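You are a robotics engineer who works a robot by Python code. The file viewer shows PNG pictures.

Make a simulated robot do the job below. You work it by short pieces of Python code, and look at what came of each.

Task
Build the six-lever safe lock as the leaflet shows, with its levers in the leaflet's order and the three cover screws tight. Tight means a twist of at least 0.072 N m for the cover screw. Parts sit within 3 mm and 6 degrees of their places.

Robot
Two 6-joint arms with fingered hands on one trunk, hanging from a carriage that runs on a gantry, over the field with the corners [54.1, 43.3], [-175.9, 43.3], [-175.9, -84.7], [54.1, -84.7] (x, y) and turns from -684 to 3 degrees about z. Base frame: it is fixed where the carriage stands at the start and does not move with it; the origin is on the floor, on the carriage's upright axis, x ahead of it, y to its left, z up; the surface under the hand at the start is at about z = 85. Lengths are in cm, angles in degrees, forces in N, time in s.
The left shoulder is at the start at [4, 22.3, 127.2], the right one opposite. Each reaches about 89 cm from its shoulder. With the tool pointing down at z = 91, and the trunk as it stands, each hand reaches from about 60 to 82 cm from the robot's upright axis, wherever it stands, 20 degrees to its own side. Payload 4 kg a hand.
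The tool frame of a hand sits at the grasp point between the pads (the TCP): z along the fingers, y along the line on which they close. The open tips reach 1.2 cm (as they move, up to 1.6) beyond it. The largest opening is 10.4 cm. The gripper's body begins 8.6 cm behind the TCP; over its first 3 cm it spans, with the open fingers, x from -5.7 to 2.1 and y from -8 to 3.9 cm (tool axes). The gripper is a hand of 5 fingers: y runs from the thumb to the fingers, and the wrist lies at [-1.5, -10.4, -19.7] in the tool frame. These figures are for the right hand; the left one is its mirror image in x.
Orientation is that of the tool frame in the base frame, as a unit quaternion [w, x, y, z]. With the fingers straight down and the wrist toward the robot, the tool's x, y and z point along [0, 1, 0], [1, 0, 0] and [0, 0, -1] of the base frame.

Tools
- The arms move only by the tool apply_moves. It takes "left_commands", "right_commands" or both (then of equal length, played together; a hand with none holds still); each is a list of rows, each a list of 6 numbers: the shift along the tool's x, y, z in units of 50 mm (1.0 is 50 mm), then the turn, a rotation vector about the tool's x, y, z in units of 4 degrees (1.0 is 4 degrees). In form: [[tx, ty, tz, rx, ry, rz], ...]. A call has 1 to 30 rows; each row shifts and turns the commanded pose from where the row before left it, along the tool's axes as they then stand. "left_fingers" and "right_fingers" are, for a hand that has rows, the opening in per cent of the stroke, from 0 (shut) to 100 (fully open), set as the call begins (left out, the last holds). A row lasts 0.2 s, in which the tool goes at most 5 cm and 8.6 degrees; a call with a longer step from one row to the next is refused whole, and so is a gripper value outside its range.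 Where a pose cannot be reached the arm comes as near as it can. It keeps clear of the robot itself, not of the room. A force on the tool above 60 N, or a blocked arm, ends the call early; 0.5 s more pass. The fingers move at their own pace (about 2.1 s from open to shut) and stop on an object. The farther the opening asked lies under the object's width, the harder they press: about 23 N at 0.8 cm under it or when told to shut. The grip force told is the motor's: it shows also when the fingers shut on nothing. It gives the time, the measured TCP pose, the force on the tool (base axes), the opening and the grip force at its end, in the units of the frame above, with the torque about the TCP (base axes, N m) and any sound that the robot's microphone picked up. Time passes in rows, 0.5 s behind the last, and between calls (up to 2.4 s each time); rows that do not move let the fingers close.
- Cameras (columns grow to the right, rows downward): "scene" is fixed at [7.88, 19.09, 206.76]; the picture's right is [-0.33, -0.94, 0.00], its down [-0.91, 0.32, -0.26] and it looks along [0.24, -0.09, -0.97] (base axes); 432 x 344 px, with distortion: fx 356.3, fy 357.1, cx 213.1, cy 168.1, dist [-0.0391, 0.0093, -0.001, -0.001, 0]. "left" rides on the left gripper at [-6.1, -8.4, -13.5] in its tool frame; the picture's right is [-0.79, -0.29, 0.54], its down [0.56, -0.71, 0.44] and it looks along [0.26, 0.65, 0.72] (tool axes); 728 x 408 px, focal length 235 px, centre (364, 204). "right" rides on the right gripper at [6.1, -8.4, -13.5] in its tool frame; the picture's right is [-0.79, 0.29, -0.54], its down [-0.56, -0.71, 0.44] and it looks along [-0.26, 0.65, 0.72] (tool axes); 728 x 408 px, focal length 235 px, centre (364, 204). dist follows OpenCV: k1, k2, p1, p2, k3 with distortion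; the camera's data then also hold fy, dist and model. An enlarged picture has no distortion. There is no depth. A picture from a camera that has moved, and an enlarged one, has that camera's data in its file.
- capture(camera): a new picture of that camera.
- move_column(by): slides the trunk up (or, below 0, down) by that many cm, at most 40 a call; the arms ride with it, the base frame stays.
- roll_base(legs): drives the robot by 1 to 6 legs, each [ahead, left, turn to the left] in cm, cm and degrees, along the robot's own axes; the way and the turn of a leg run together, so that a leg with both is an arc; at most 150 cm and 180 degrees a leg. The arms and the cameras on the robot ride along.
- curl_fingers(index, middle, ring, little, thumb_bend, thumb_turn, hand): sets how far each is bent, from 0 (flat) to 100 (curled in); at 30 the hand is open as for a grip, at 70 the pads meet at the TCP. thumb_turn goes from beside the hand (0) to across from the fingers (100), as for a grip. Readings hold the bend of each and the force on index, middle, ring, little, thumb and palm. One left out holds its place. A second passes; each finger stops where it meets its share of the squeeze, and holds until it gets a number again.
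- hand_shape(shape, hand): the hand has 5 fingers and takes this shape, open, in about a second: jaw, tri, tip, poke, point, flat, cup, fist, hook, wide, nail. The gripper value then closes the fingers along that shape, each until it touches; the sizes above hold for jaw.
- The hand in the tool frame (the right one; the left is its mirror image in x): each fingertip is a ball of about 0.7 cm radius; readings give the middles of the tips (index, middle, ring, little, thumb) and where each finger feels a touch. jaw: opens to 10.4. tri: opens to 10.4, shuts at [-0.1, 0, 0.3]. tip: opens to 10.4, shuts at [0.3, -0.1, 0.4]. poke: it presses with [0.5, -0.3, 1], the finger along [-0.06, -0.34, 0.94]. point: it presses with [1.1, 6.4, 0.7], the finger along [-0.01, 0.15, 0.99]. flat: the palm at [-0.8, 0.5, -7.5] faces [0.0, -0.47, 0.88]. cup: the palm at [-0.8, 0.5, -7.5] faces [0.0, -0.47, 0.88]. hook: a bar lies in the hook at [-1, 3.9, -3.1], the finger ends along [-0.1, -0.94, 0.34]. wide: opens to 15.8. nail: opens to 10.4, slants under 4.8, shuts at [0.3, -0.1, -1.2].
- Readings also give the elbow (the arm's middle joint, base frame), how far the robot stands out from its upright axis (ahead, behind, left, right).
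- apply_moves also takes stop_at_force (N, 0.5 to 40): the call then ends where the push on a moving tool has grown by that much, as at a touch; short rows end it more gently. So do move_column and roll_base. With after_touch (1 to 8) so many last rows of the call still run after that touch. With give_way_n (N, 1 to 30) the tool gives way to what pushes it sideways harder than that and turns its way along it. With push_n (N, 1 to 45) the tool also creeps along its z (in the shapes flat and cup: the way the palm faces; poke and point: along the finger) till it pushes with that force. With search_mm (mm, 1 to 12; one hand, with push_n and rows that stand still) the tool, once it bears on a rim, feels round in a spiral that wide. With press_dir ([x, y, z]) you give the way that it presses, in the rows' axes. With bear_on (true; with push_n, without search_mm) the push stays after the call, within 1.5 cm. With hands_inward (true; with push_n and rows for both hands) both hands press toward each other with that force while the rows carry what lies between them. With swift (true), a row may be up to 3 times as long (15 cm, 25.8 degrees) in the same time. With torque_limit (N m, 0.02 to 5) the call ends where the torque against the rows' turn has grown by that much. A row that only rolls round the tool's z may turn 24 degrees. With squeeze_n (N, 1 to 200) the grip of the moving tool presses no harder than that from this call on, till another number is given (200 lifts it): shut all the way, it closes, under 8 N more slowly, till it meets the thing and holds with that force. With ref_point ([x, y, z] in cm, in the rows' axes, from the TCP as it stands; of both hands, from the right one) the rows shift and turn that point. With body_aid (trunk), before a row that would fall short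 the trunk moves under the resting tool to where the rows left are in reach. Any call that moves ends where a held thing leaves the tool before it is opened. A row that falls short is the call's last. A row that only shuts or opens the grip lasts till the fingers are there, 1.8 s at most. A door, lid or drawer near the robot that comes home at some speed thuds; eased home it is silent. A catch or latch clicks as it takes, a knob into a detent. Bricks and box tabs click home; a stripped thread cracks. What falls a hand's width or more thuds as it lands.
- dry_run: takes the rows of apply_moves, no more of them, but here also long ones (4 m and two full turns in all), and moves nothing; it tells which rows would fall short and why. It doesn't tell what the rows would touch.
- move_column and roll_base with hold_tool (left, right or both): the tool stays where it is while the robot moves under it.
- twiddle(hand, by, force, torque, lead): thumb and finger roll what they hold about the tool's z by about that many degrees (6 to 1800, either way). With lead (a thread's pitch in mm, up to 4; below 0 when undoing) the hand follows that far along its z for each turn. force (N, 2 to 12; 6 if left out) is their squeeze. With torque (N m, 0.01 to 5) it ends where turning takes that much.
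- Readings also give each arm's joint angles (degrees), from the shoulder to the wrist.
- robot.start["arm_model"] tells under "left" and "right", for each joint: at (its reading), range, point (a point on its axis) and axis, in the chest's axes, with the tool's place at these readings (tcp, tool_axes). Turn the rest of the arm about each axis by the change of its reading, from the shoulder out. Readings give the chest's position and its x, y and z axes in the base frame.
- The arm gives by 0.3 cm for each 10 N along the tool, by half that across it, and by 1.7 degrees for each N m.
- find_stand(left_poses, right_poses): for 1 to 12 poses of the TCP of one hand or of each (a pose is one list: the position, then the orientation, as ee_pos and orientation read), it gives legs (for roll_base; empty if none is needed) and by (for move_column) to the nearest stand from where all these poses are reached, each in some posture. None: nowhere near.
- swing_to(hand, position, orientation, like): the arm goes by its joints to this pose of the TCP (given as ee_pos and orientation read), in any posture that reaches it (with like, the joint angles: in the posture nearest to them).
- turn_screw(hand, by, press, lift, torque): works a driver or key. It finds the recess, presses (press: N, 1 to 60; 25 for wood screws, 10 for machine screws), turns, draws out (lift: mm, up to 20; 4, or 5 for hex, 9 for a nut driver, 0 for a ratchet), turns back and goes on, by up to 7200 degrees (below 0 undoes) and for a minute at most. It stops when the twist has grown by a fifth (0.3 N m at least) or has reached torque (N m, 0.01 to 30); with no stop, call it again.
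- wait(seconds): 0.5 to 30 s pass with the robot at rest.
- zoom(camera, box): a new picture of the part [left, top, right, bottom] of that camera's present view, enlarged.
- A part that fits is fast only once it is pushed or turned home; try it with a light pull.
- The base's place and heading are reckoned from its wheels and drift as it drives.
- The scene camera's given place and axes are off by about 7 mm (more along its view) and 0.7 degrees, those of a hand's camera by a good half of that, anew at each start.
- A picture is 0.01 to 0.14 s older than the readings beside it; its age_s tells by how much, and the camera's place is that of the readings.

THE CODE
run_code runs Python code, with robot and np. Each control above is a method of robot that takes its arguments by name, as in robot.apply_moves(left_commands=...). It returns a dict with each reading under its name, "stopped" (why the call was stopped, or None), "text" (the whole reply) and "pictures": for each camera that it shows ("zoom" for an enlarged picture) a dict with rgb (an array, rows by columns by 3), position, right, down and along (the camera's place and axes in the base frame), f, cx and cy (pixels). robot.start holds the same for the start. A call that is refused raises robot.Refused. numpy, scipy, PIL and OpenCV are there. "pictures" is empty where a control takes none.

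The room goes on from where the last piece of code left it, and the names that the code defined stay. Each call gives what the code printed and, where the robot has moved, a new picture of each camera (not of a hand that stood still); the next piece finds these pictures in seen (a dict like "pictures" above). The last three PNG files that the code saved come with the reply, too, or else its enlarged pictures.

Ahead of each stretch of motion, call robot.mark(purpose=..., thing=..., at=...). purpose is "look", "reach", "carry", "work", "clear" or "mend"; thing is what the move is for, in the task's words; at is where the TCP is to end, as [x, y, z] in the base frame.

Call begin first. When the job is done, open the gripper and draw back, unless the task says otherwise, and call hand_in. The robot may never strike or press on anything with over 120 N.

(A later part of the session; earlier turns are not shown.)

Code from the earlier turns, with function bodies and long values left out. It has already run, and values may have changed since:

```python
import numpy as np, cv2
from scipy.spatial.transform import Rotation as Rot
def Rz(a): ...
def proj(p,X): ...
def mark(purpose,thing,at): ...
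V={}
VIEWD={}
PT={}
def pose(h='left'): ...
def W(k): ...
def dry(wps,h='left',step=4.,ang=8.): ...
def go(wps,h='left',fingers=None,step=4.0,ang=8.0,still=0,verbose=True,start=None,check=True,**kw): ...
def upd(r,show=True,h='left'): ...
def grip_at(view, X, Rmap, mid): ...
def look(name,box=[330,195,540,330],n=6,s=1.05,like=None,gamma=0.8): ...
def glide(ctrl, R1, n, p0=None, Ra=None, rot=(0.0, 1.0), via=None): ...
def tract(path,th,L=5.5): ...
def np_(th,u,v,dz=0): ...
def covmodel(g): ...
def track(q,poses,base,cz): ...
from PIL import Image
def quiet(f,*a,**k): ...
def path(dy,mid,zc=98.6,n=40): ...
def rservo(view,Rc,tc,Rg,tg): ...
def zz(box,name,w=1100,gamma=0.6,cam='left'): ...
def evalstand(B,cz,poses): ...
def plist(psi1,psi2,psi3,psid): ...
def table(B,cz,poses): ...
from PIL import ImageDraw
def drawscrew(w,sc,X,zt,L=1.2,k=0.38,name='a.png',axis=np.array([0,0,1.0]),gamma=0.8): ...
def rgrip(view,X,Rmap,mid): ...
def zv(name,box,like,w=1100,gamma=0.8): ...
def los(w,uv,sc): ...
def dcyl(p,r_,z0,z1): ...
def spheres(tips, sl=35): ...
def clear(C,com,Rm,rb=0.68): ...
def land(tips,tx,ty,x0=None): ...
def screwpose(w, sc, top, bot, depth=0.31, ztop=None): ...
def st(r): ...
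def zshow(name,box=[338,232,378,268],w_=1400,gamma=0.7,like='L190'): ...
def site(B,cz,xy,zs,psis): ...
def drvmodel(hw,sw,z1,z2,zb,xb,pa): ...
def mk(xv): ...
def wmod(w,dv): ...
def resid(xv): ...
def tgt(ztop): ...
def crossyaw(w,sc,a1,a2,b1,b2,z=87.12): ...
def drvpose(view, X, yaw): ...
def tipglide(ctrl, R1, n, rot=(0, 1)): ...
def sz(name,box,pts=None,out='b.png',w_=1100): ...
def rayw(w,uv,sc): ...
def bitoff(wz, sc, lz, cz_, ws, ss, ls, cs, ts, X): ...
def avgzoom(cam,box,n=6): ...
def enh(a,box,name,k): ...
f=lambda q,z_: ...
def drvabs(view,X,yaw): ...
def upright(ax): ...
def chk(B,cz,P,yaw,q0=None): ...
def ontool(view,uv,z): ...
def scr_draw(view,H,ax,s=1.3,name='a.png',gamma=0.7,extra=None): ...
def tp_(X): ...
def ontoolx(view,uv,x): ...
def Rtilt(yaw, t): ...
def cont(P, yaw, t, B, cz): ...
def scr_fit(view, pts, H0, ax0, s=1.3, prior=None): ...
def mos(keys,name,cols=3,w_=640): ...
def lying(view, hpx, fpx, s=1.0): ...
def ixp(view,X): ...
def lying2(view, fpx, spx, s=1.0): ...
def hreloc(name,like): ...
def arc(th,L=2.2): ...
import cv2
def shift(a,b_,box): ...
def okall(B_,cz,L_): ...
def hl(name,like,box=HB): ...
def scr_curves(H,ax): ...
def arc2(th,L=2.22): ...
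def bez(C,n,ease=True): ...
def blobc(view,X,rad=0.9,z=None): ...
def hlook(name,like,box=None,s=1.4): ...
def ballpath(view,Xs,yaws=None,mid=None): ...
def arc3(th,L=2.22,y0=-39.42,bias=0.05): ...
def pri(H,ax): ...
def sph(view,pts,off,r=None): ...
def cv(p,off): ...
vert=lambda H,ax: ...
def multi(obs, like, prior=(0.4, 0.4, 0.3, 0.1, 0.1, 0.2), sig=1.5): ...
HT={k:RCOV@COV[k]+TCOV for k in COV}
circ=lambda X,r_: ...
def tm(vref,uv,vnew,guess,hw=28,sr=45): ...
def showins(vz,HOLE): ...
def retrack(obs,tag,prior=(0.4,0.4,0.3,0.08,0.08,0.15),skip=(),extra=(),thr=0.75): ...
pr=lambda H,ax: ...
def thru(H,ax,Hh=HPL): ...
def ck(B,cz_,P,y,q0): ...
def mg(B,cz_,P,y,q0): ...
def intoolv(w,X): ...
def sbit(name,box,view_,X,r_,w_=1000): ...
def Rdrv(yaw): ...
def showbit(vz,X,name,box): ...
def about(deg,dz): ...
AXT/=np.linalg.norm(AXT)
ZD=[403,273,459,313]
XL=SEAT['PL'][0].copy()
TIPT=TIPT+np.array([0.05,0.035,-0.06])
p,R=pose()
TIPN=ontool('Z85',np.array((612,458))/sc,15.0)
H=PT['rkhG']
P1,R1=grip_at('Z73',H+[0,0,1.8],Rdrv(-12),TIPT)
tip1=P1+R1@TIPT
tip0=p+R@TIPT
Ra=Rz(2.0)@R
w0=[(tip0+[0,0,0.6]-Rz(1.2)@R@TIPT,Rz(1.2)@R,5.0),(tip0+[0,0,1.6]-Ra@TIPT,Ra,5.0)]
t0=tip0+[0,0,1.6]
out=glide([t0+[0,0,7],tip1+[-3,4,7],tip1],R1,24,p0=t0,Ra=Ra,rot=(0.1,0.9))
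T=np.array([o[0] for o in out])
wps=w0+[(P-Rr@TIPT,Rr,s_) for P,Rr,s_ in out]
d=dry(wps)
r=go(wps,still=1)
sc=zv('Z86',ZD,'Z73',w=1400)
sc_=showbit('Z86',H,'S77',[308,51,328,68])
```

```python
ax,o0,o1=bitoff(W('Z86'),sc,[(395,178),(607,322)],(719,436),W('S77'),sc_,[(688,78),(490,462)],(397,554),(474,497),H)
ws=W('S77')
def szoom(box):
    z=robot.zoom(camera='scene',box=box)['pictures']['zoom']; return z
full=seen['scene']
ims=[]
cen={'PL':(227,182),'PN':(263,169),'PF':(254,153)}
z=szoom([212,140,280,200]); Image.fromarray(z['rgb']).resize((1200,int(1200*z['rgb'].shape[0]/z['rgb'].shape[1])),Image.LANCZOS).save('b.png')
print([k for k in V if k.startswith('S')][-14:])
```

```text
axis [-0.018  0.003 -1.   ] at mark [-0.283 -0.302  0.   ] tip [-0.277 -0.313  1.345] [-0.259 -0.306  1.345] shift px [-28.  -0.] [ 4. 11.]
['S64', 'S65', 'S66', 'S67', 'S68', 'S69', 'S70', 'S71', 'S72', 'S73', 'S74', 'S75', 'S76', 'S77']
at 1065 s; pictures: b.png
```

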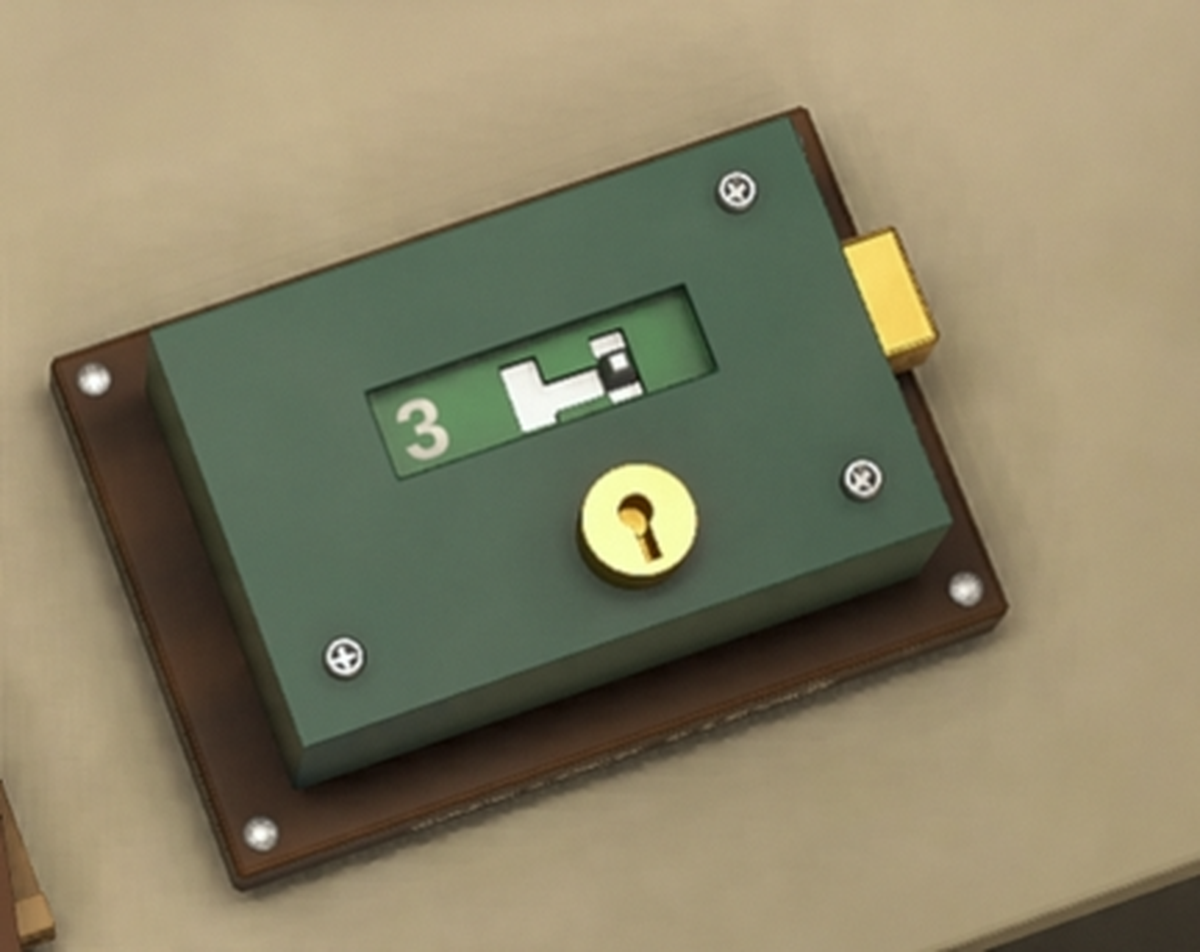

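```python
for k in [k for k in V if k.startswith('S')][-32:]:
    try:
        w=W(k); h_,w_=w['rgb'].shape[:2]
        uv=proj(w,[HT['PF'],HT['PN'],HT['PL']])
        ins=[(0<u<w_ and 0<v<h_) for u,v in uv]
        print(k,w['rgb'].shape,round(w['f']),ins)
    except Exception as e: print(k,e)
```

```text
S46 (343, 432, 3) 5416 [np.False_, np.False_, np.False_]
S47 (343, 432, 3) 5416 [np.False_, np.False_, np.False_]
S48 (343, 432, 3) 5416 [np.False_, np.False_, np.False_]
S49 (343, 432, 3) 5416 [np.False_, np.False_, np.False_]
S50 (343, 432, 3) 5416 [np.False_, np.False_, np.False_]
S51 (343, 432, 3) 5416 [np.False_, np.False_, np.False_]
S52 (343, 432, 3) 5416 [np.False_, np.False_, np.False_]
S53 (343, 432, 3) 5416 [np.False_, np.False_, np.False_]
S54 (343, 432, 3) 5416 [np.False_, np.False_, np.False_]
S55 (343, 432, 3) 5416 [np.False_, np.False_, np.False_]
S56 (343, 432, 3) 5416 [np.False_, np.False_, np.False_]
S57 (343, 432, 3) 5416 [np.False_, np.False_, np.False_]
S58 (343, 432, 3) 5416 [np.False_, np.False_, np.False_]
S59 (343, 432, 3) 5416 [np.False_, np.False_, np.False_]
S60 (343, 432, 3) 2000 [np.False_, np.False_, np.False_]
S61 (343, 432, 3) 5416 [np.False_, np.False_, np.False_]
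S62 (343, 432, 3) 5416 [np.False_, np.False_, np.False_]
S63 (343, 432, 3) 5416 [np.True_, np.False_, np.False_]
S64 (343, 432, 3) 5416 [np.True_, np.False_, np.False_]
S65 (343, 432, 3) 5416 [np.False_, np.False_, np.False_]
S66 (343, 432, 3) 2000 [np.False_, np.False_, np.False_]
S67 (343, 432, 3) 5416 [np.False_, np.False_, np.False_]
S68 (343, 432, 3) 5416 [np.True_, np.False_, np.False_]
S69 (343, 432, 3) 5416 [np.True_, np.False_, np.False_]
S70 (343, 432, 3) 5416 [np.True_, np.False_, np.False_]
S71 (343, 432, 3) 5416 [np.True_, np.False_, np.False_]
S72 (343, 432, 3) 5416 [np.False_, np.True_, np.False_]
S73 (343, 432, 3) 5416 [np.False_, np.True_, np.False_]
S74 (343, 432, 3) 5416 [np.False_, np.True_, np.False_]
S75 (343, 432, 3) 5416 [np.False_, np.True_, np.False_]
S76 (343, 432, 3) 5416 [np.False_, np.True_, np.False_]
S77 (343, 432, 3) 5416 [np.False_, np.False_, np.False_]
at 1065 s; pictures: none, as the robot has not moved
```

```python
print([k for k in V if k.startswith('S') and (lambda w:all(0<u<w['rgb'].shape[1] and 0<v<w['rgb'].shape[0] for u,v in proj(w,[HT['PL']])))(W(k))])
tiles=[]
for nm,bx,key in (('S78',[253,158,273,176],'PN'),('S79',[244,142,264,160],'PF'),('S80',[222,168,242,186],'PL')):
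    z=robot.zoom(camera='scene',box=bx)['pictures']['zoom']; V[nm]=dict(V['S73']); V[nm].update({k:z[k] for k in ['rgb','position','right','down','along','f','cx','cy']})
    if 'S73' in VIEWD: VIEWD[nm]=VIEWD['S73'].copy()
    w=W(nm); c=proj(w,[HT[key]])[0]; S_=6
    x0,y0=int(c[0])-45,int(c[1])-50
    im=Image.fromarray(w['rgb']).crop((x0,y0,x0+90,y0+90)).resize((90*S_,90*S_),Image.BICUBIC); d=ImageDraw.Draw(im)
    for dz,col in ((0,(0,0,255)),(0.37,(0,255,0)),(0.92,(255,0,0))):
        q=(proj(w,[HT[key]+[0,0,dz]])[0]-[x0,y0])*S_; d.ellipse([q[0]-3,q[1]-3,q[0]+3,q[1]+3],fill=col)
    tiles.append(np.array(im))
    # ring centre from the bright ring
    g=w['rgb'].astype(float).mean(2); yy,xx=np.mgrid[:g.shape[0],:g.shape[1]]
    best=max(((np.mean(cv2.remap(g.astype(np.float32),(cx_+14.6*np.cos(np.linspace(0,6.28,60)))[None].astype(np.float32),(cy_+14.6*np.sin(np.linspace(0,6.28,60)))[None].astype(np.float32),cv2.INTER_LINEAR)),cx_,cy_) for cx_ in np.arange(c[0]-14,c[0]+14,0.5) for cy_ in np.arange(c[1]-18,c[1]+10,0.5)))
    up=proj(w,[HT[key]+[0,0,1]])[0]-c; print(key,'ring',best,'hole',c.round(1),'px/cm up',up.round(1),'height',((np.array(best[1:])-c)@up/(up@up)).round(2))
w=W('S73'); c=proj(w,[HT['PN']])[0]; x0,y0=int(c[0])-45,int(c[1])-50
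tiles.append(np.array(Image.fromarray(w['rgb']).crop((x0,y0,x0+90,y0+90)).resize((540,540),Image.BICUBIC)))
g=w['rgb'].astype(float).mean(2)
best=max(((np.mean(cv2.remap(g.astype(np.float32),(cx_+14.6*np.cos(np.linspace(0,6.28,60)))[None].astype(np.float32),(cy_+14.6*np.sin(np.linspace(0,6.28,60)))[None].astype(np.float32),cv2.INTER_LINEAR)),cx_,cy_) for cx_ in np.arange(c[0]-14,c[0]+14,0.5) for cy_ in np.arange(c[1]-18,c[1]+10,0.5)))
up=proj(w,[HT['PN']+[0,0,1]])[0]-c; print('PN loose',best,((np.array(best[1:])-c)@up/(up@up)).round(2))
Image.fromarray(np.vstack([np.hstack(tiles[:2]),np.hstack(tiles[2:])])).save('a.png')
```

```text
['S0', 'S2r', 'S9', 'S10', 'S11', 'S12', 'S14', 'S26', 'S34', 'S21', 'S22', 'S23', 'S25', 'S27', 'S29']
PN ring (np.float32(223.43121), np.float64(208.44941393019815), np.float64(218.6483513566015)) hole [203.4 220.6] px/cm up [  6.4 -11.3] height 0.32
PF ring (np.float32(225.14906), np.float64(225.42368461133816), np.float64(185.42133989816045)) hole [222.9 187.9] px/cm up [  5.4 -13.4] height 0.23
PL ring (np.float32(243.14662), np.float64(185.47111854023535), np.float64(238.09402777107925)) hole [184.  237.1] px/cm up [  2.4 -10. ] height -0.06
PN loose (np.float32(161.02547), np.float64(210.94941393019815), np.float64(214.1483513566015)) 0.72
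at 1065 s; pictures: a.png
```

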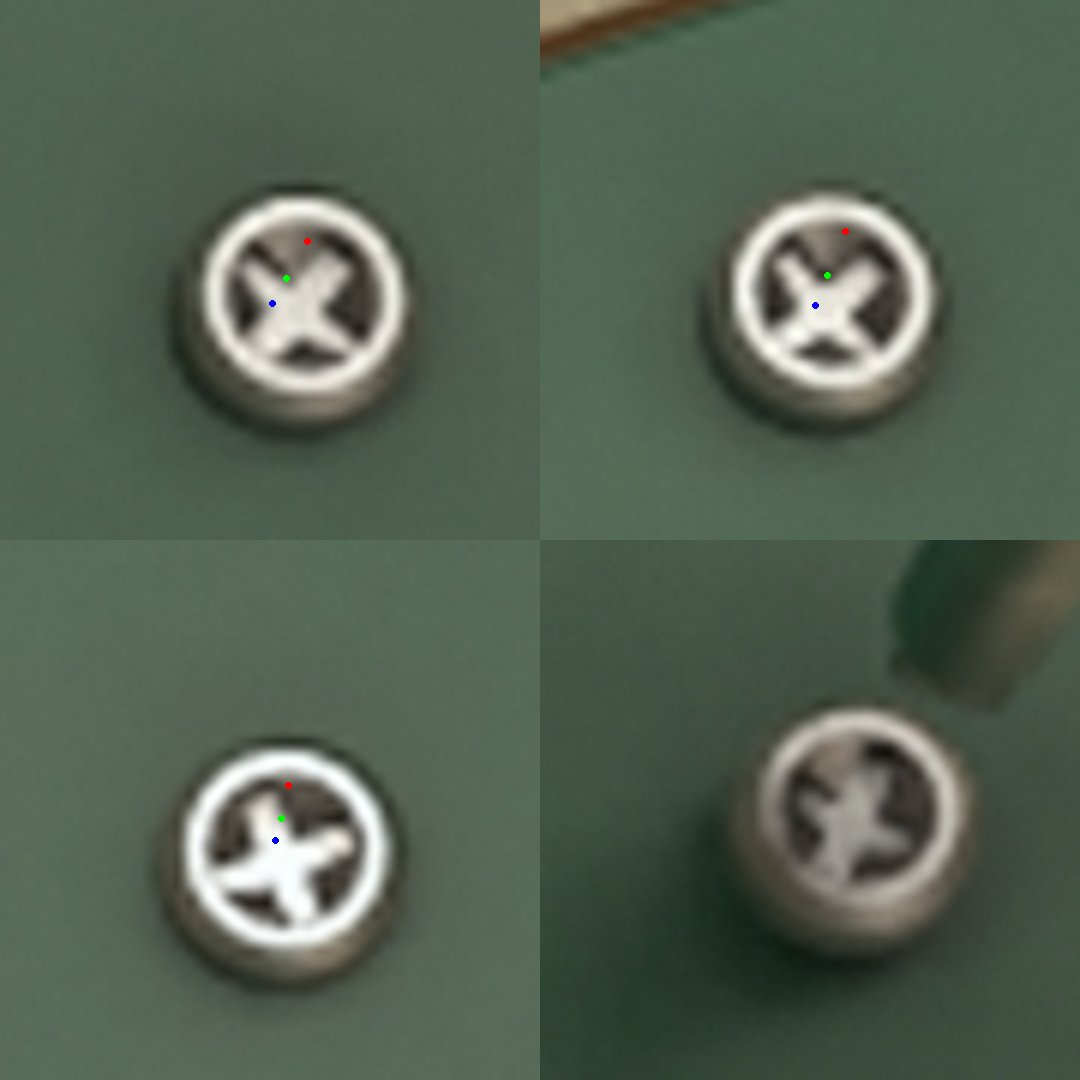

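```python
ws=W('S77')
def onzs(uv,z):
    o,d=rayw(ws,np.array(uv,float),sc_); return o+d*(z-o[2])/d[2]
for a,b in (((858,45),(922,155)),((918,12),(988,125)),((922,155),(988,125))):
    d=onzs(b,100.5)-onzs(a,100.5); print(np.degrees(np.arctan2(d[1],d[0])).round(1))
s0=robot.start['pictures']['scene']['rgb']; print(robot.start['pictures']['scene']['position'])
Image.fromarray(s0).crop((290,15,370,95)).resize((880,880),Image.LANCZOS).save('a.png')
for k in ('S60','S66','S61','S62'):
    w=W(k); print(k,proj(w,[H,H+[0,0,12]]).round())
Image.fromarray(W('S60')['rgb']).resize((1080,858),Image.LANCZOS).save('b.png')
```

```text
-176.3
-174.8
-83.4
[  7.88  19.09 206.76]
S60 [[160. 225.]
 [218. 115.]]
S66 [[160. 225.]
 [218. 115.]]
S61 [[142. 437.]
 [300. 140.]]
S62 [[173. 244.]
 [332. -53.]]
at 1065 s; pictures: a.png, b.png
```

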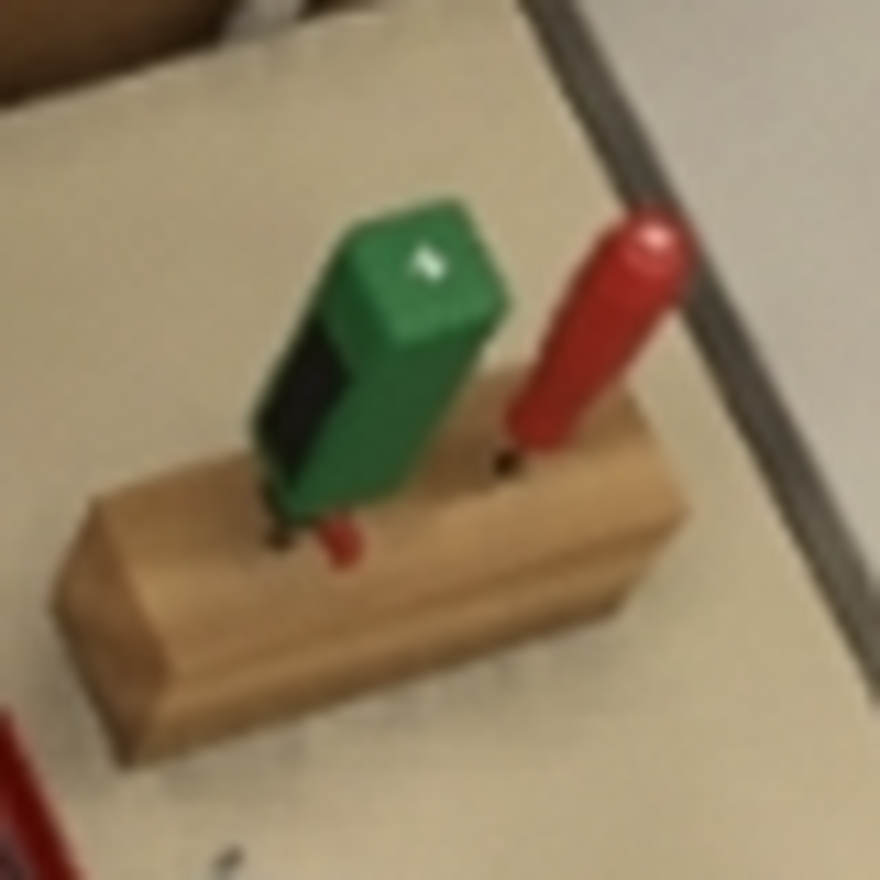

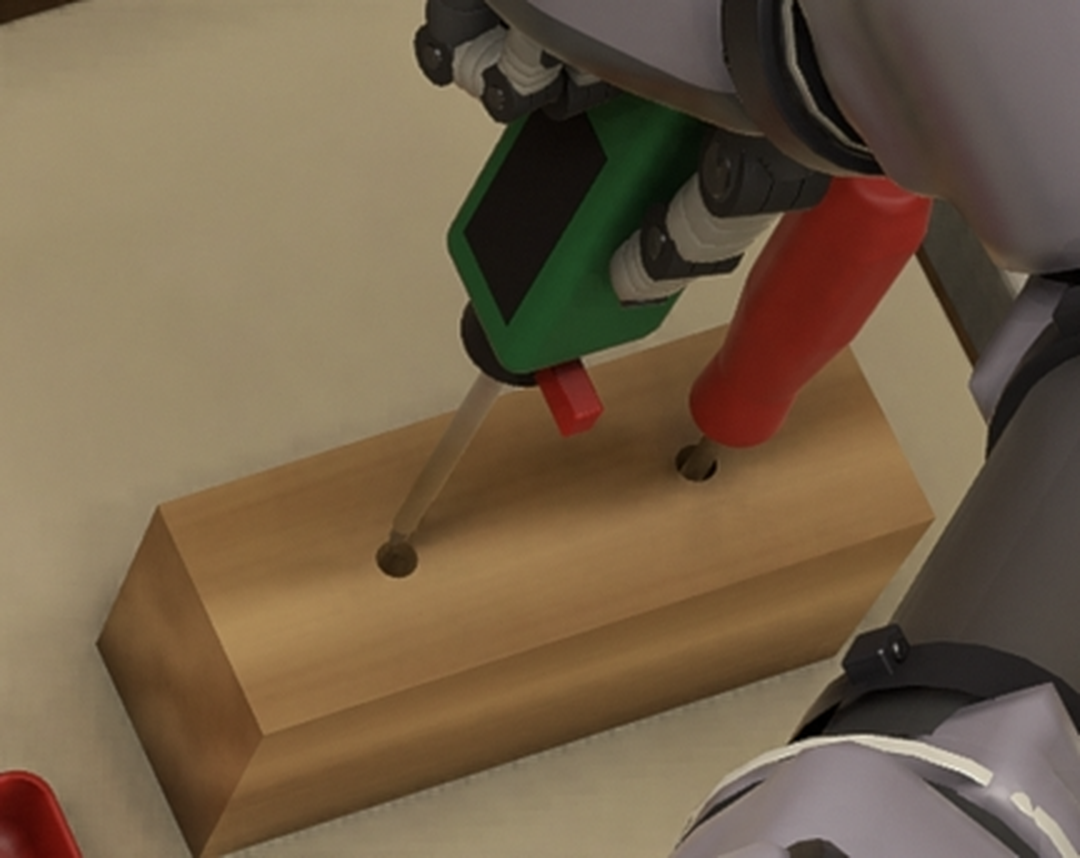

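```python
TIPT=ontool('Z86',np.array((722,398))/sc,15.0); print(TIPT)
p,R=pose(); tip0=p+R@TIPT
Rn=Rz(-4)@upright(ax)@R; AXT=R.T@ax; print(AXT,(Rn@AXT).round(3))
c=tip0+np.array([0.26,0.31,0])
tips=[tip0+[0.1,0.12,-0.15],c+[-0.03,-0.04,-0.5],c+[0,0,-0.9],c+[0,0,-1.4],c+[0,0,-1.9],c+[0,0,-2.3]]
v=Rot.from_matrix(R.T@Rn).as_rotvec()
wps=[]
for t_,a in zip(tips,(0.4,0.8,1,1,1,1)):
    Rr=R@Rot.from_rotvec(v*a).as_matrix(); wps.append((t_-Rr@TIPT,Rr,5.0))
print(dry(wps)['text'])
mark('carry','electric driver into its rack',wps[-1][0]+[0,0,-5.3])
r=go(wps,still=1,stop_at_force=3)
sc=zv('Z87',ZD,'Z86',w=1400)
sc_=showbit('Z87',H,'S81',[308,51,328,68])
```

```text
[ 0.213 -0.047 15.   ]
[ 0.057 -0.007  0.998] [-0.  0. -1.]
every row is in reach
left fingertips at the last pose, as now bent (base frame): [[62.5, -40.4, 106.0], [62.5, -38.6, 106.0], [60.6, -35.8, 112.8], [60.8, -34.2, 113.1], [57.4, -39.1, 106.1]]
t=1066.8 stop=None pos=[60.12, -38.93, 106.43] ypr=[-16.3  -0.3  -3.4] F=[0.8, -0.1, -2.4] open=3.21 grip=23.1
  | left_touch: [[-0.91, 2.24, 0.4], [0.95, 1.69, 0.27], -, -, [-0.68, -2.24, 0.21]]
  | stops so far: 1
tip-head [-0.08 -0.13 -1.02] axis [-0.003  0.002 -1.   ]
at 1067 s; pictures: scene, left, a.png, b.png
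```

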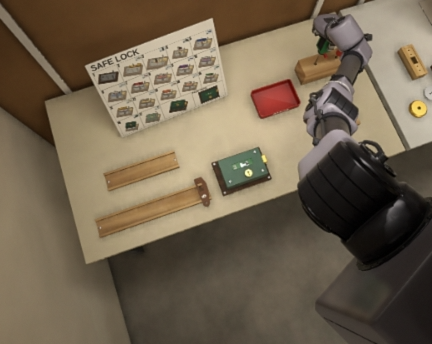

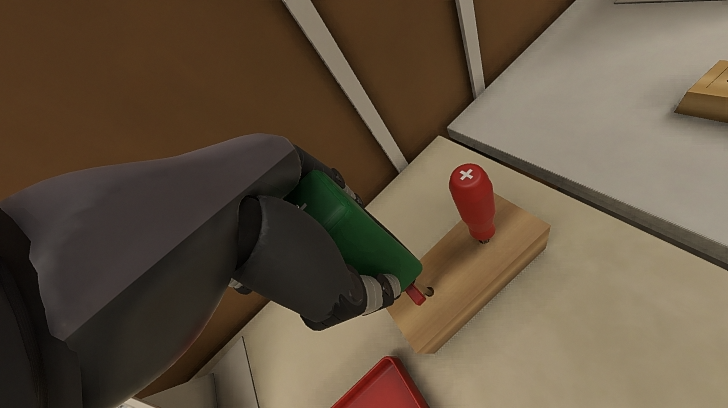

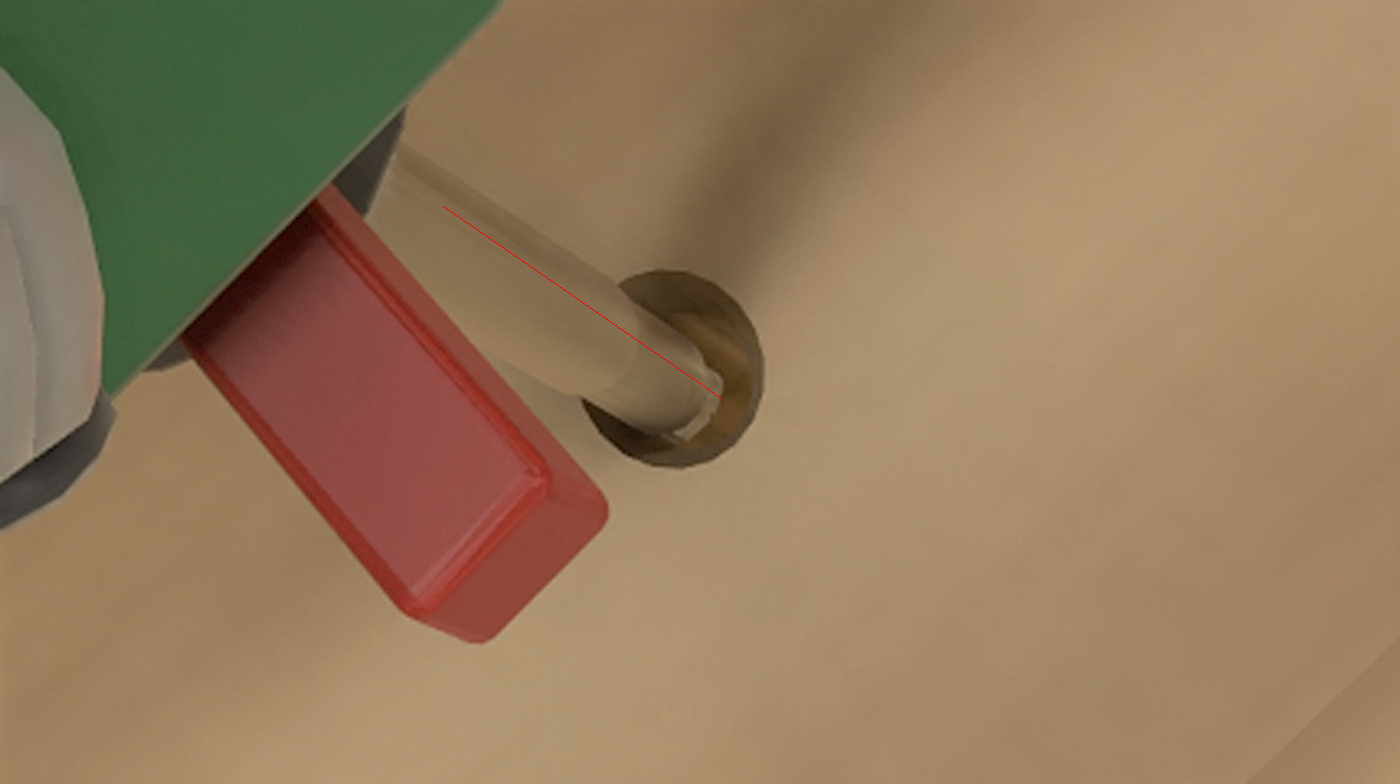

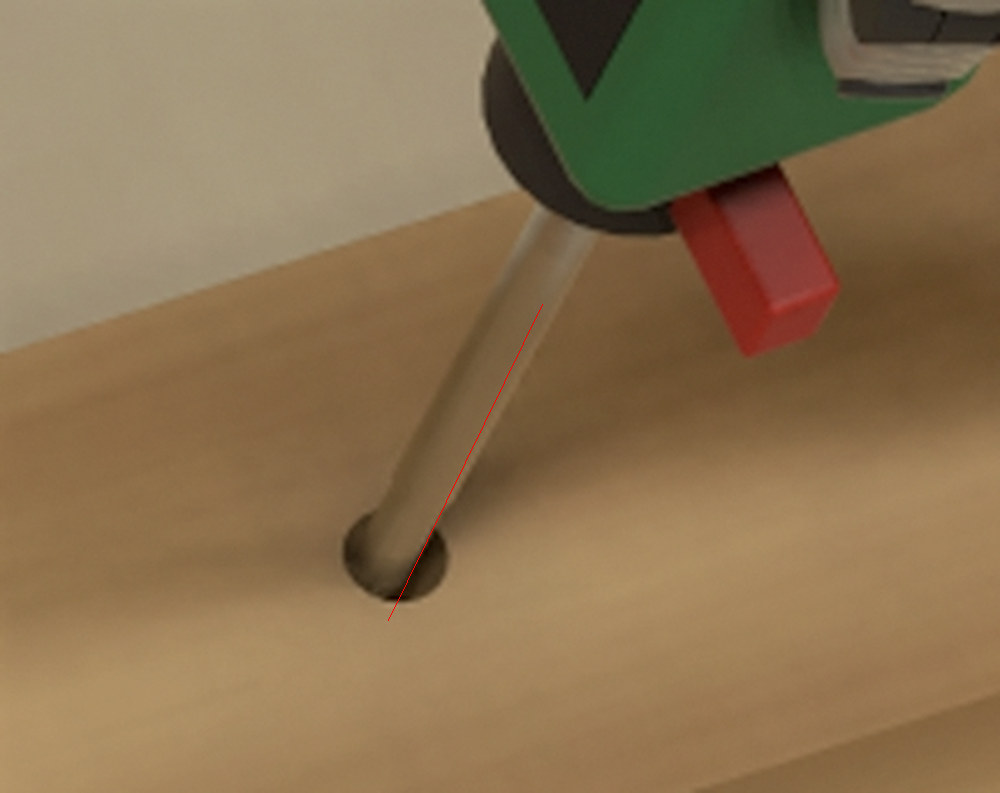

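```python
r=robot.move_column(by=-5.4,stop_at_force=4); upd(r); print(r['left_ft_force'],r['left_wrist_torque'],r['chest position']); st(r)
z=robot.zoom(camera='scene',box=[296,22,366,92])['pictures']['zoom']; Image.fromarray(z['rgb']).resize((1080,858),Image.LANCZOS).save('b.png')
```

```text
t=1067.9 stop=the force on the tool changed by as much as was asked; the commanded pose is now the measured one pos=[60.11, -38.93, 106.42] ypr=[-16.3  -0.3  -3.4] F=[-0.7, 0.4, -2.3] open=3.21 grip=23.1
  | left_touch: [[-0.91, 2.19, 0.45], [0.93, 1.81, 0.39], -, -, [-0.63, -2.27, 0.25]]
  | stops so far: 1
[-0.7, 0.4, -2.3] [0.0, 0.0, 0.04] [-11.68, -5.94, 162.09]
[[-0.82, 2.58, 0.38], [1.02, 2.08, 0.27]] [-0.75, -2.73, 0.32] [12.9, 10.1, 0.1, 0.0, 23.0, 0.0] [[-0.91, 2.19, 0.45], [0.93, 1.81, 0.39], None, None, [-0.63, -2.27, 0.25]] [55.0, 60.0, 100.0, 100.0, 57.0, 95.0]
at 1068 s; pictures: scene, b.png
```

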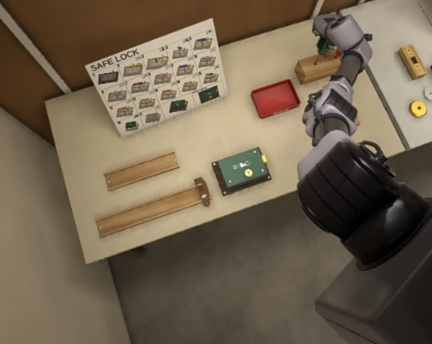

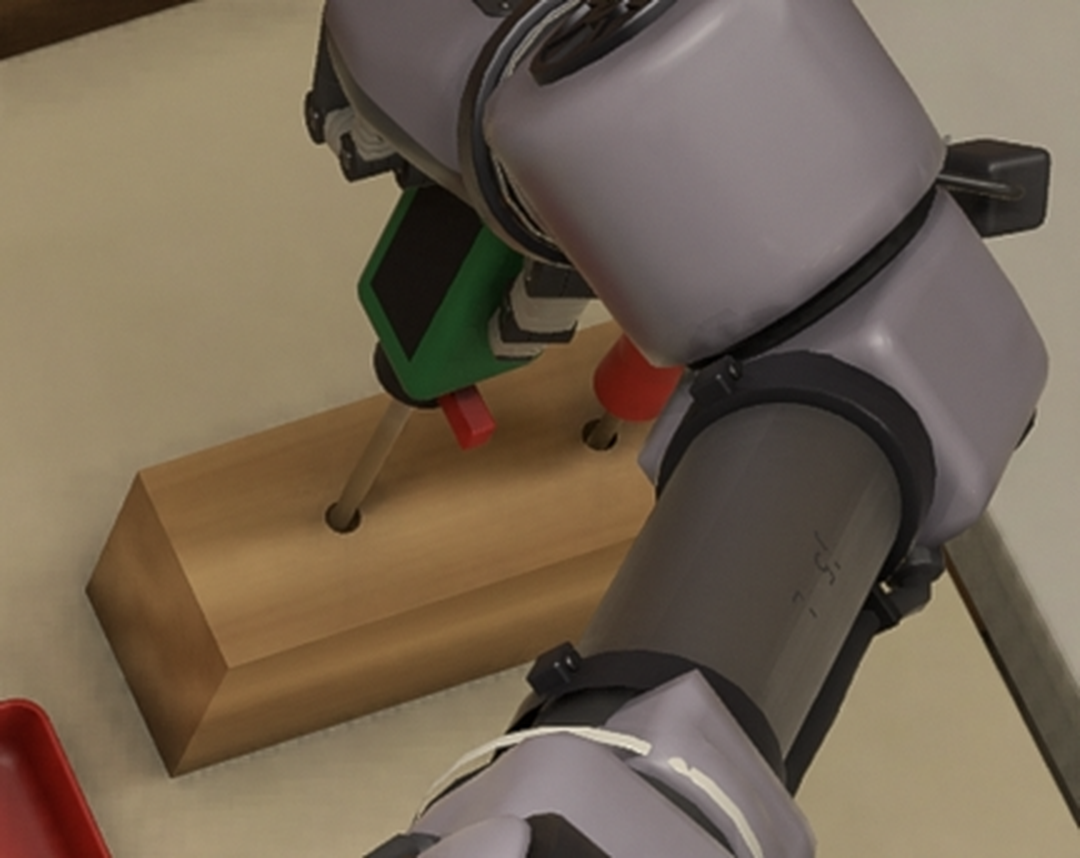

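```python
print('\n'.join(l for l in r['text'].split('\n') if not l.startswith('right')))
sc=zv('Z88',ZD,'Z86',w=1400)
sc_=showbit('Z88',H,'S82',[308,51,328,68])
```

```text
clock: 1067.9
left_ee_pos: [60.11, -38.93, 106.42]
left_orientation: [0.02, 0.8, 0.6, -0.022]
left_ft_force: [-0.7, 0.4, -2.3]
left_wrist_torque: [0.0, 0.0, 0.04]
left_opening: 3.21
left_grip_force: 23.1
left_shape: tri
left_bend: [55.0, 60.0, 100.0, 100.0, 57.0, 95.0]
left_finger forces: [12.9, 10.1, 0.1, 0.0, 23.0, 0.0]
left_fingertips: [[-0.82, 2.58, 0.38], [1.02, 2.08, 0.27], [2.7, -0.39, -6.54], [4.32, -0.69, -7.05], [-0.75, -2.73, 0.32]]
left_touch: [[-0.91, 2.19, 0.45], [0.93, 1.81, 0.39], -, -, [-0.63, -2.27, 0.25]]
left_joint angles: [33.2, 16.1, 0.0, 35.9, -14.0, -40.9, 52.6]
left_elbow: [27.54, -14.77, 136.22]
trunk travel left (down, up): [-79.6, 0.4]
robot x, y, heading: [-11.66, -6.58, -64.8]
stands out: [65.0, 9.4, 57.1, 40.8]
chest position: [-11.68, -5.94, 162.09]
chest axes: [[0.4259, -0.9048, -0.0001], [0.9048, 0.4259, -0.0001], [0.0001, -0.0001, 1.0]]
stops so far: 1
stopped: the force on the tool changed by as much as was asked; the commanded pose is now the measured one
tip-head [-0.09 -0.13 -1.03] axis [-0.003  0.002 -1.   ]
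at 1068 s; pictures: a.png, b.png
```

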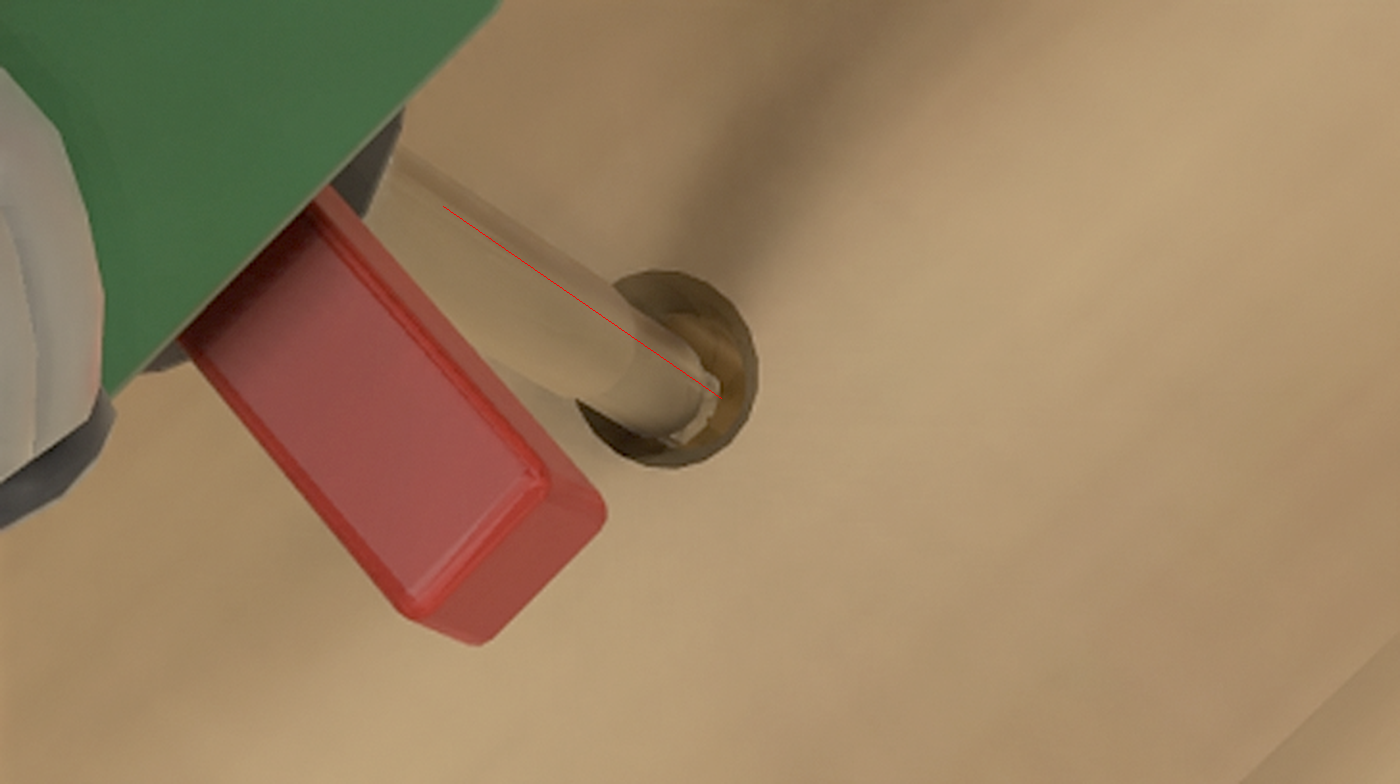

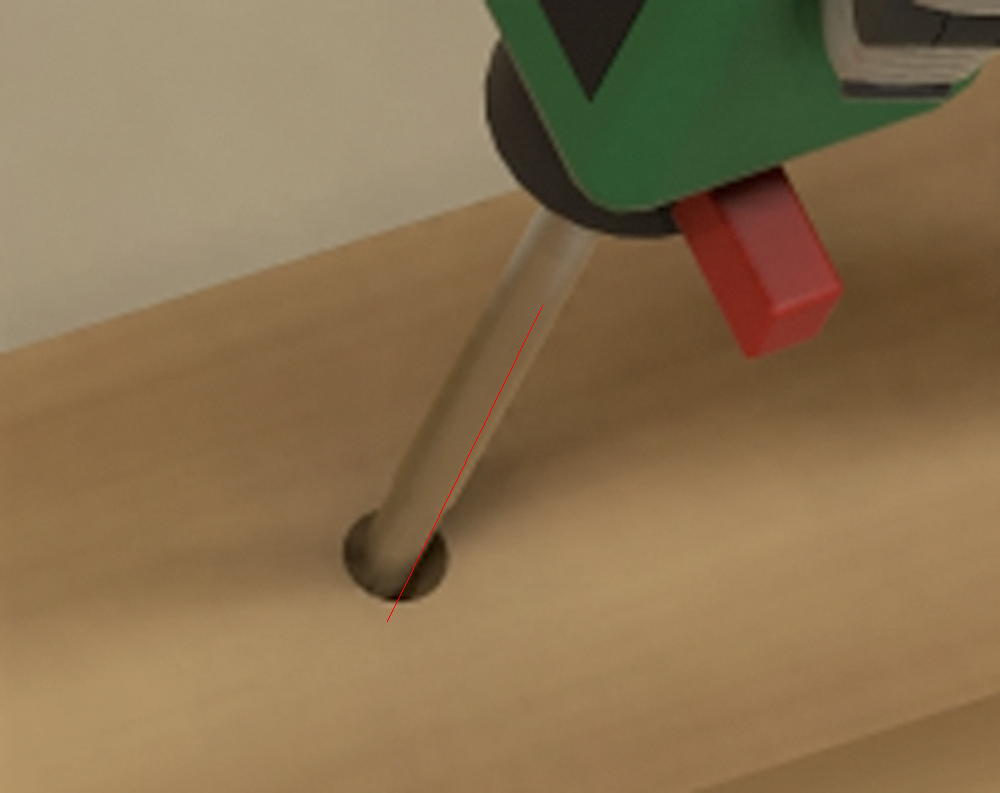

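```python
w=W('Z88')
Image.fromarray(((w['rgb']/255.)**0.6*255).astype(np.uint8)).resize((1400,784),Image.LANCZOS).crop((340,100,800,500)).resize((1380,1200),Image.BICUBIC).save('a.png')
ax,o0,o1=bitoff(W('Z88'),sc,[(596,342),(680,400)],(668,368),W('S82'),sc_,[(570,222),(412,522)],(396,555),(378,590),H)
ax,o0,o1=bitoff(W('Z88'),sc,[(372,196),(596,342)],(668,368),W('S82'),sc_,[(570,222),(412,522)],(396,555),(378,590),H)
```

```text
axis [-0.01   0.006 -1.   ] at mark [-0.069  0.096  0.   ] tip [-0.092  0.095 -0.477] [-0.074  0.099 -0.477] shift px [-24.  -1.] [ 5. 10.]
axis [-0.002 -0.002 -1.   ] at mark [-0.06   0.086  0.   ] tip [-0.079  0.08  -0.506] [-0.061  0.085 -0.506] shift px [-24.  -1.] [ 5. 10.]
at 1068 s; pictures: a.png
```

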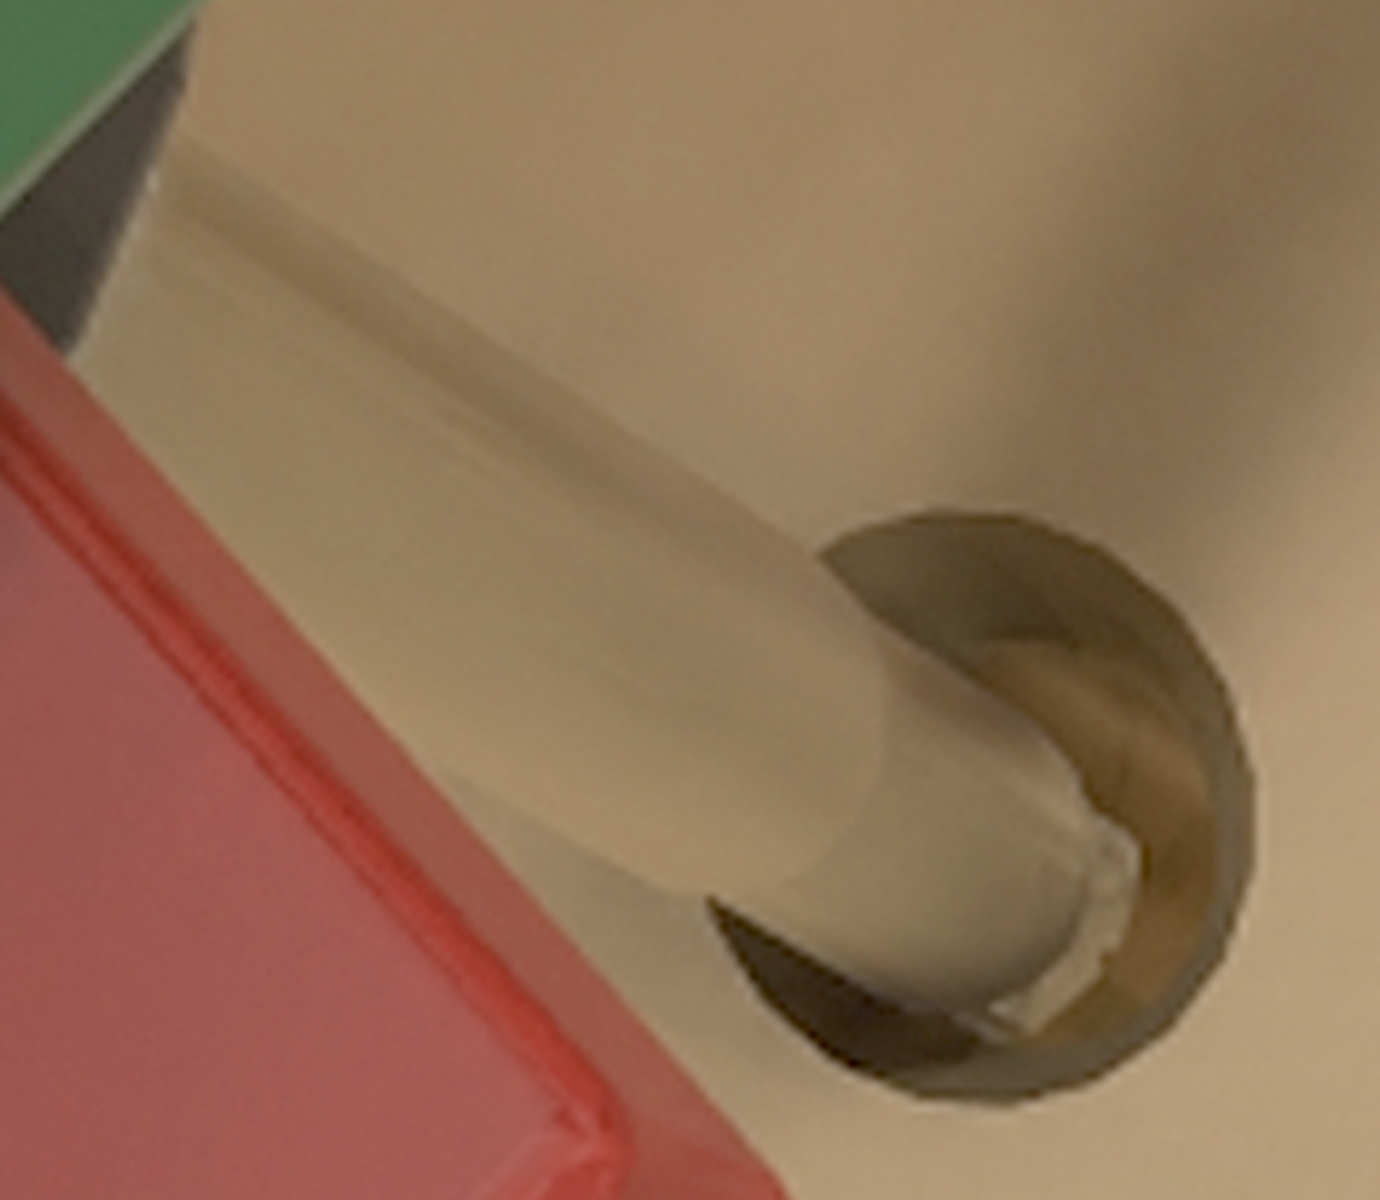

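```python
p,R=pose()
wps=[(p+[0.05,-0.07,0.0],R,5.),(p+[0.08,-0.11,-0.15],R,5.),(p+[0.08,-0.11,-0.5],R,5.),(p+[0.08,-0.11,-0.9],R,5.)]
print(dry(wps)['text'])
r=go(wps,stop_at_force=4)
if r['stopped'] is None and r['left_ft_force'][2]<0:
    r=robot.move_column(by=-4.5,stop_at_force=5); upd(r); print(r['left_ft_force'],r['left_wrist_torque'],r['chest position']); st(r)
sc=zv('Z89',ZD,'Z86',w=1400)
sc_=showbit('Z89',H,'S83',[308,51,328,68])
```

```text
every row is in reach
left fingertips at the last pose, as now bent (base frame): [[62.5, -40.5, 105.1], [62.6, -38.7, 105.1], [60.7, -35.9, 111.9], [60.9, -34.3, 112.2], [57.4, -39.1, 105.2]]
t=1069.2 stop=stopped in row 4 (left hand): the force on the tool changed by as much as was asked; the commanded pose now lies on the row's line, as far along as the tool got pos=[60.26, -38.95, 106.29] ypr=[-16.3  -0.2  -3.3] F=[-0.4, -0.4, -1.9] open=3.21 grip=23.3
  | left_touch: [[-0.84, 2.23, 0.39], [0.88, 1.62, 0.23], -, -, [-0.72, -2.21, 0.37]]
  | stops so far: 1
  | stopped in row 4 (left hand): the force on the tool changed by as much as was asked; the commanded pose now lies on the row's line, as far along as the tool got
tip-head [ 0.12 -0.33 -1.06] axis [-0.003  0.    -1.   ]
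at 1069 s; pictures: scene, a.png, b.png
```

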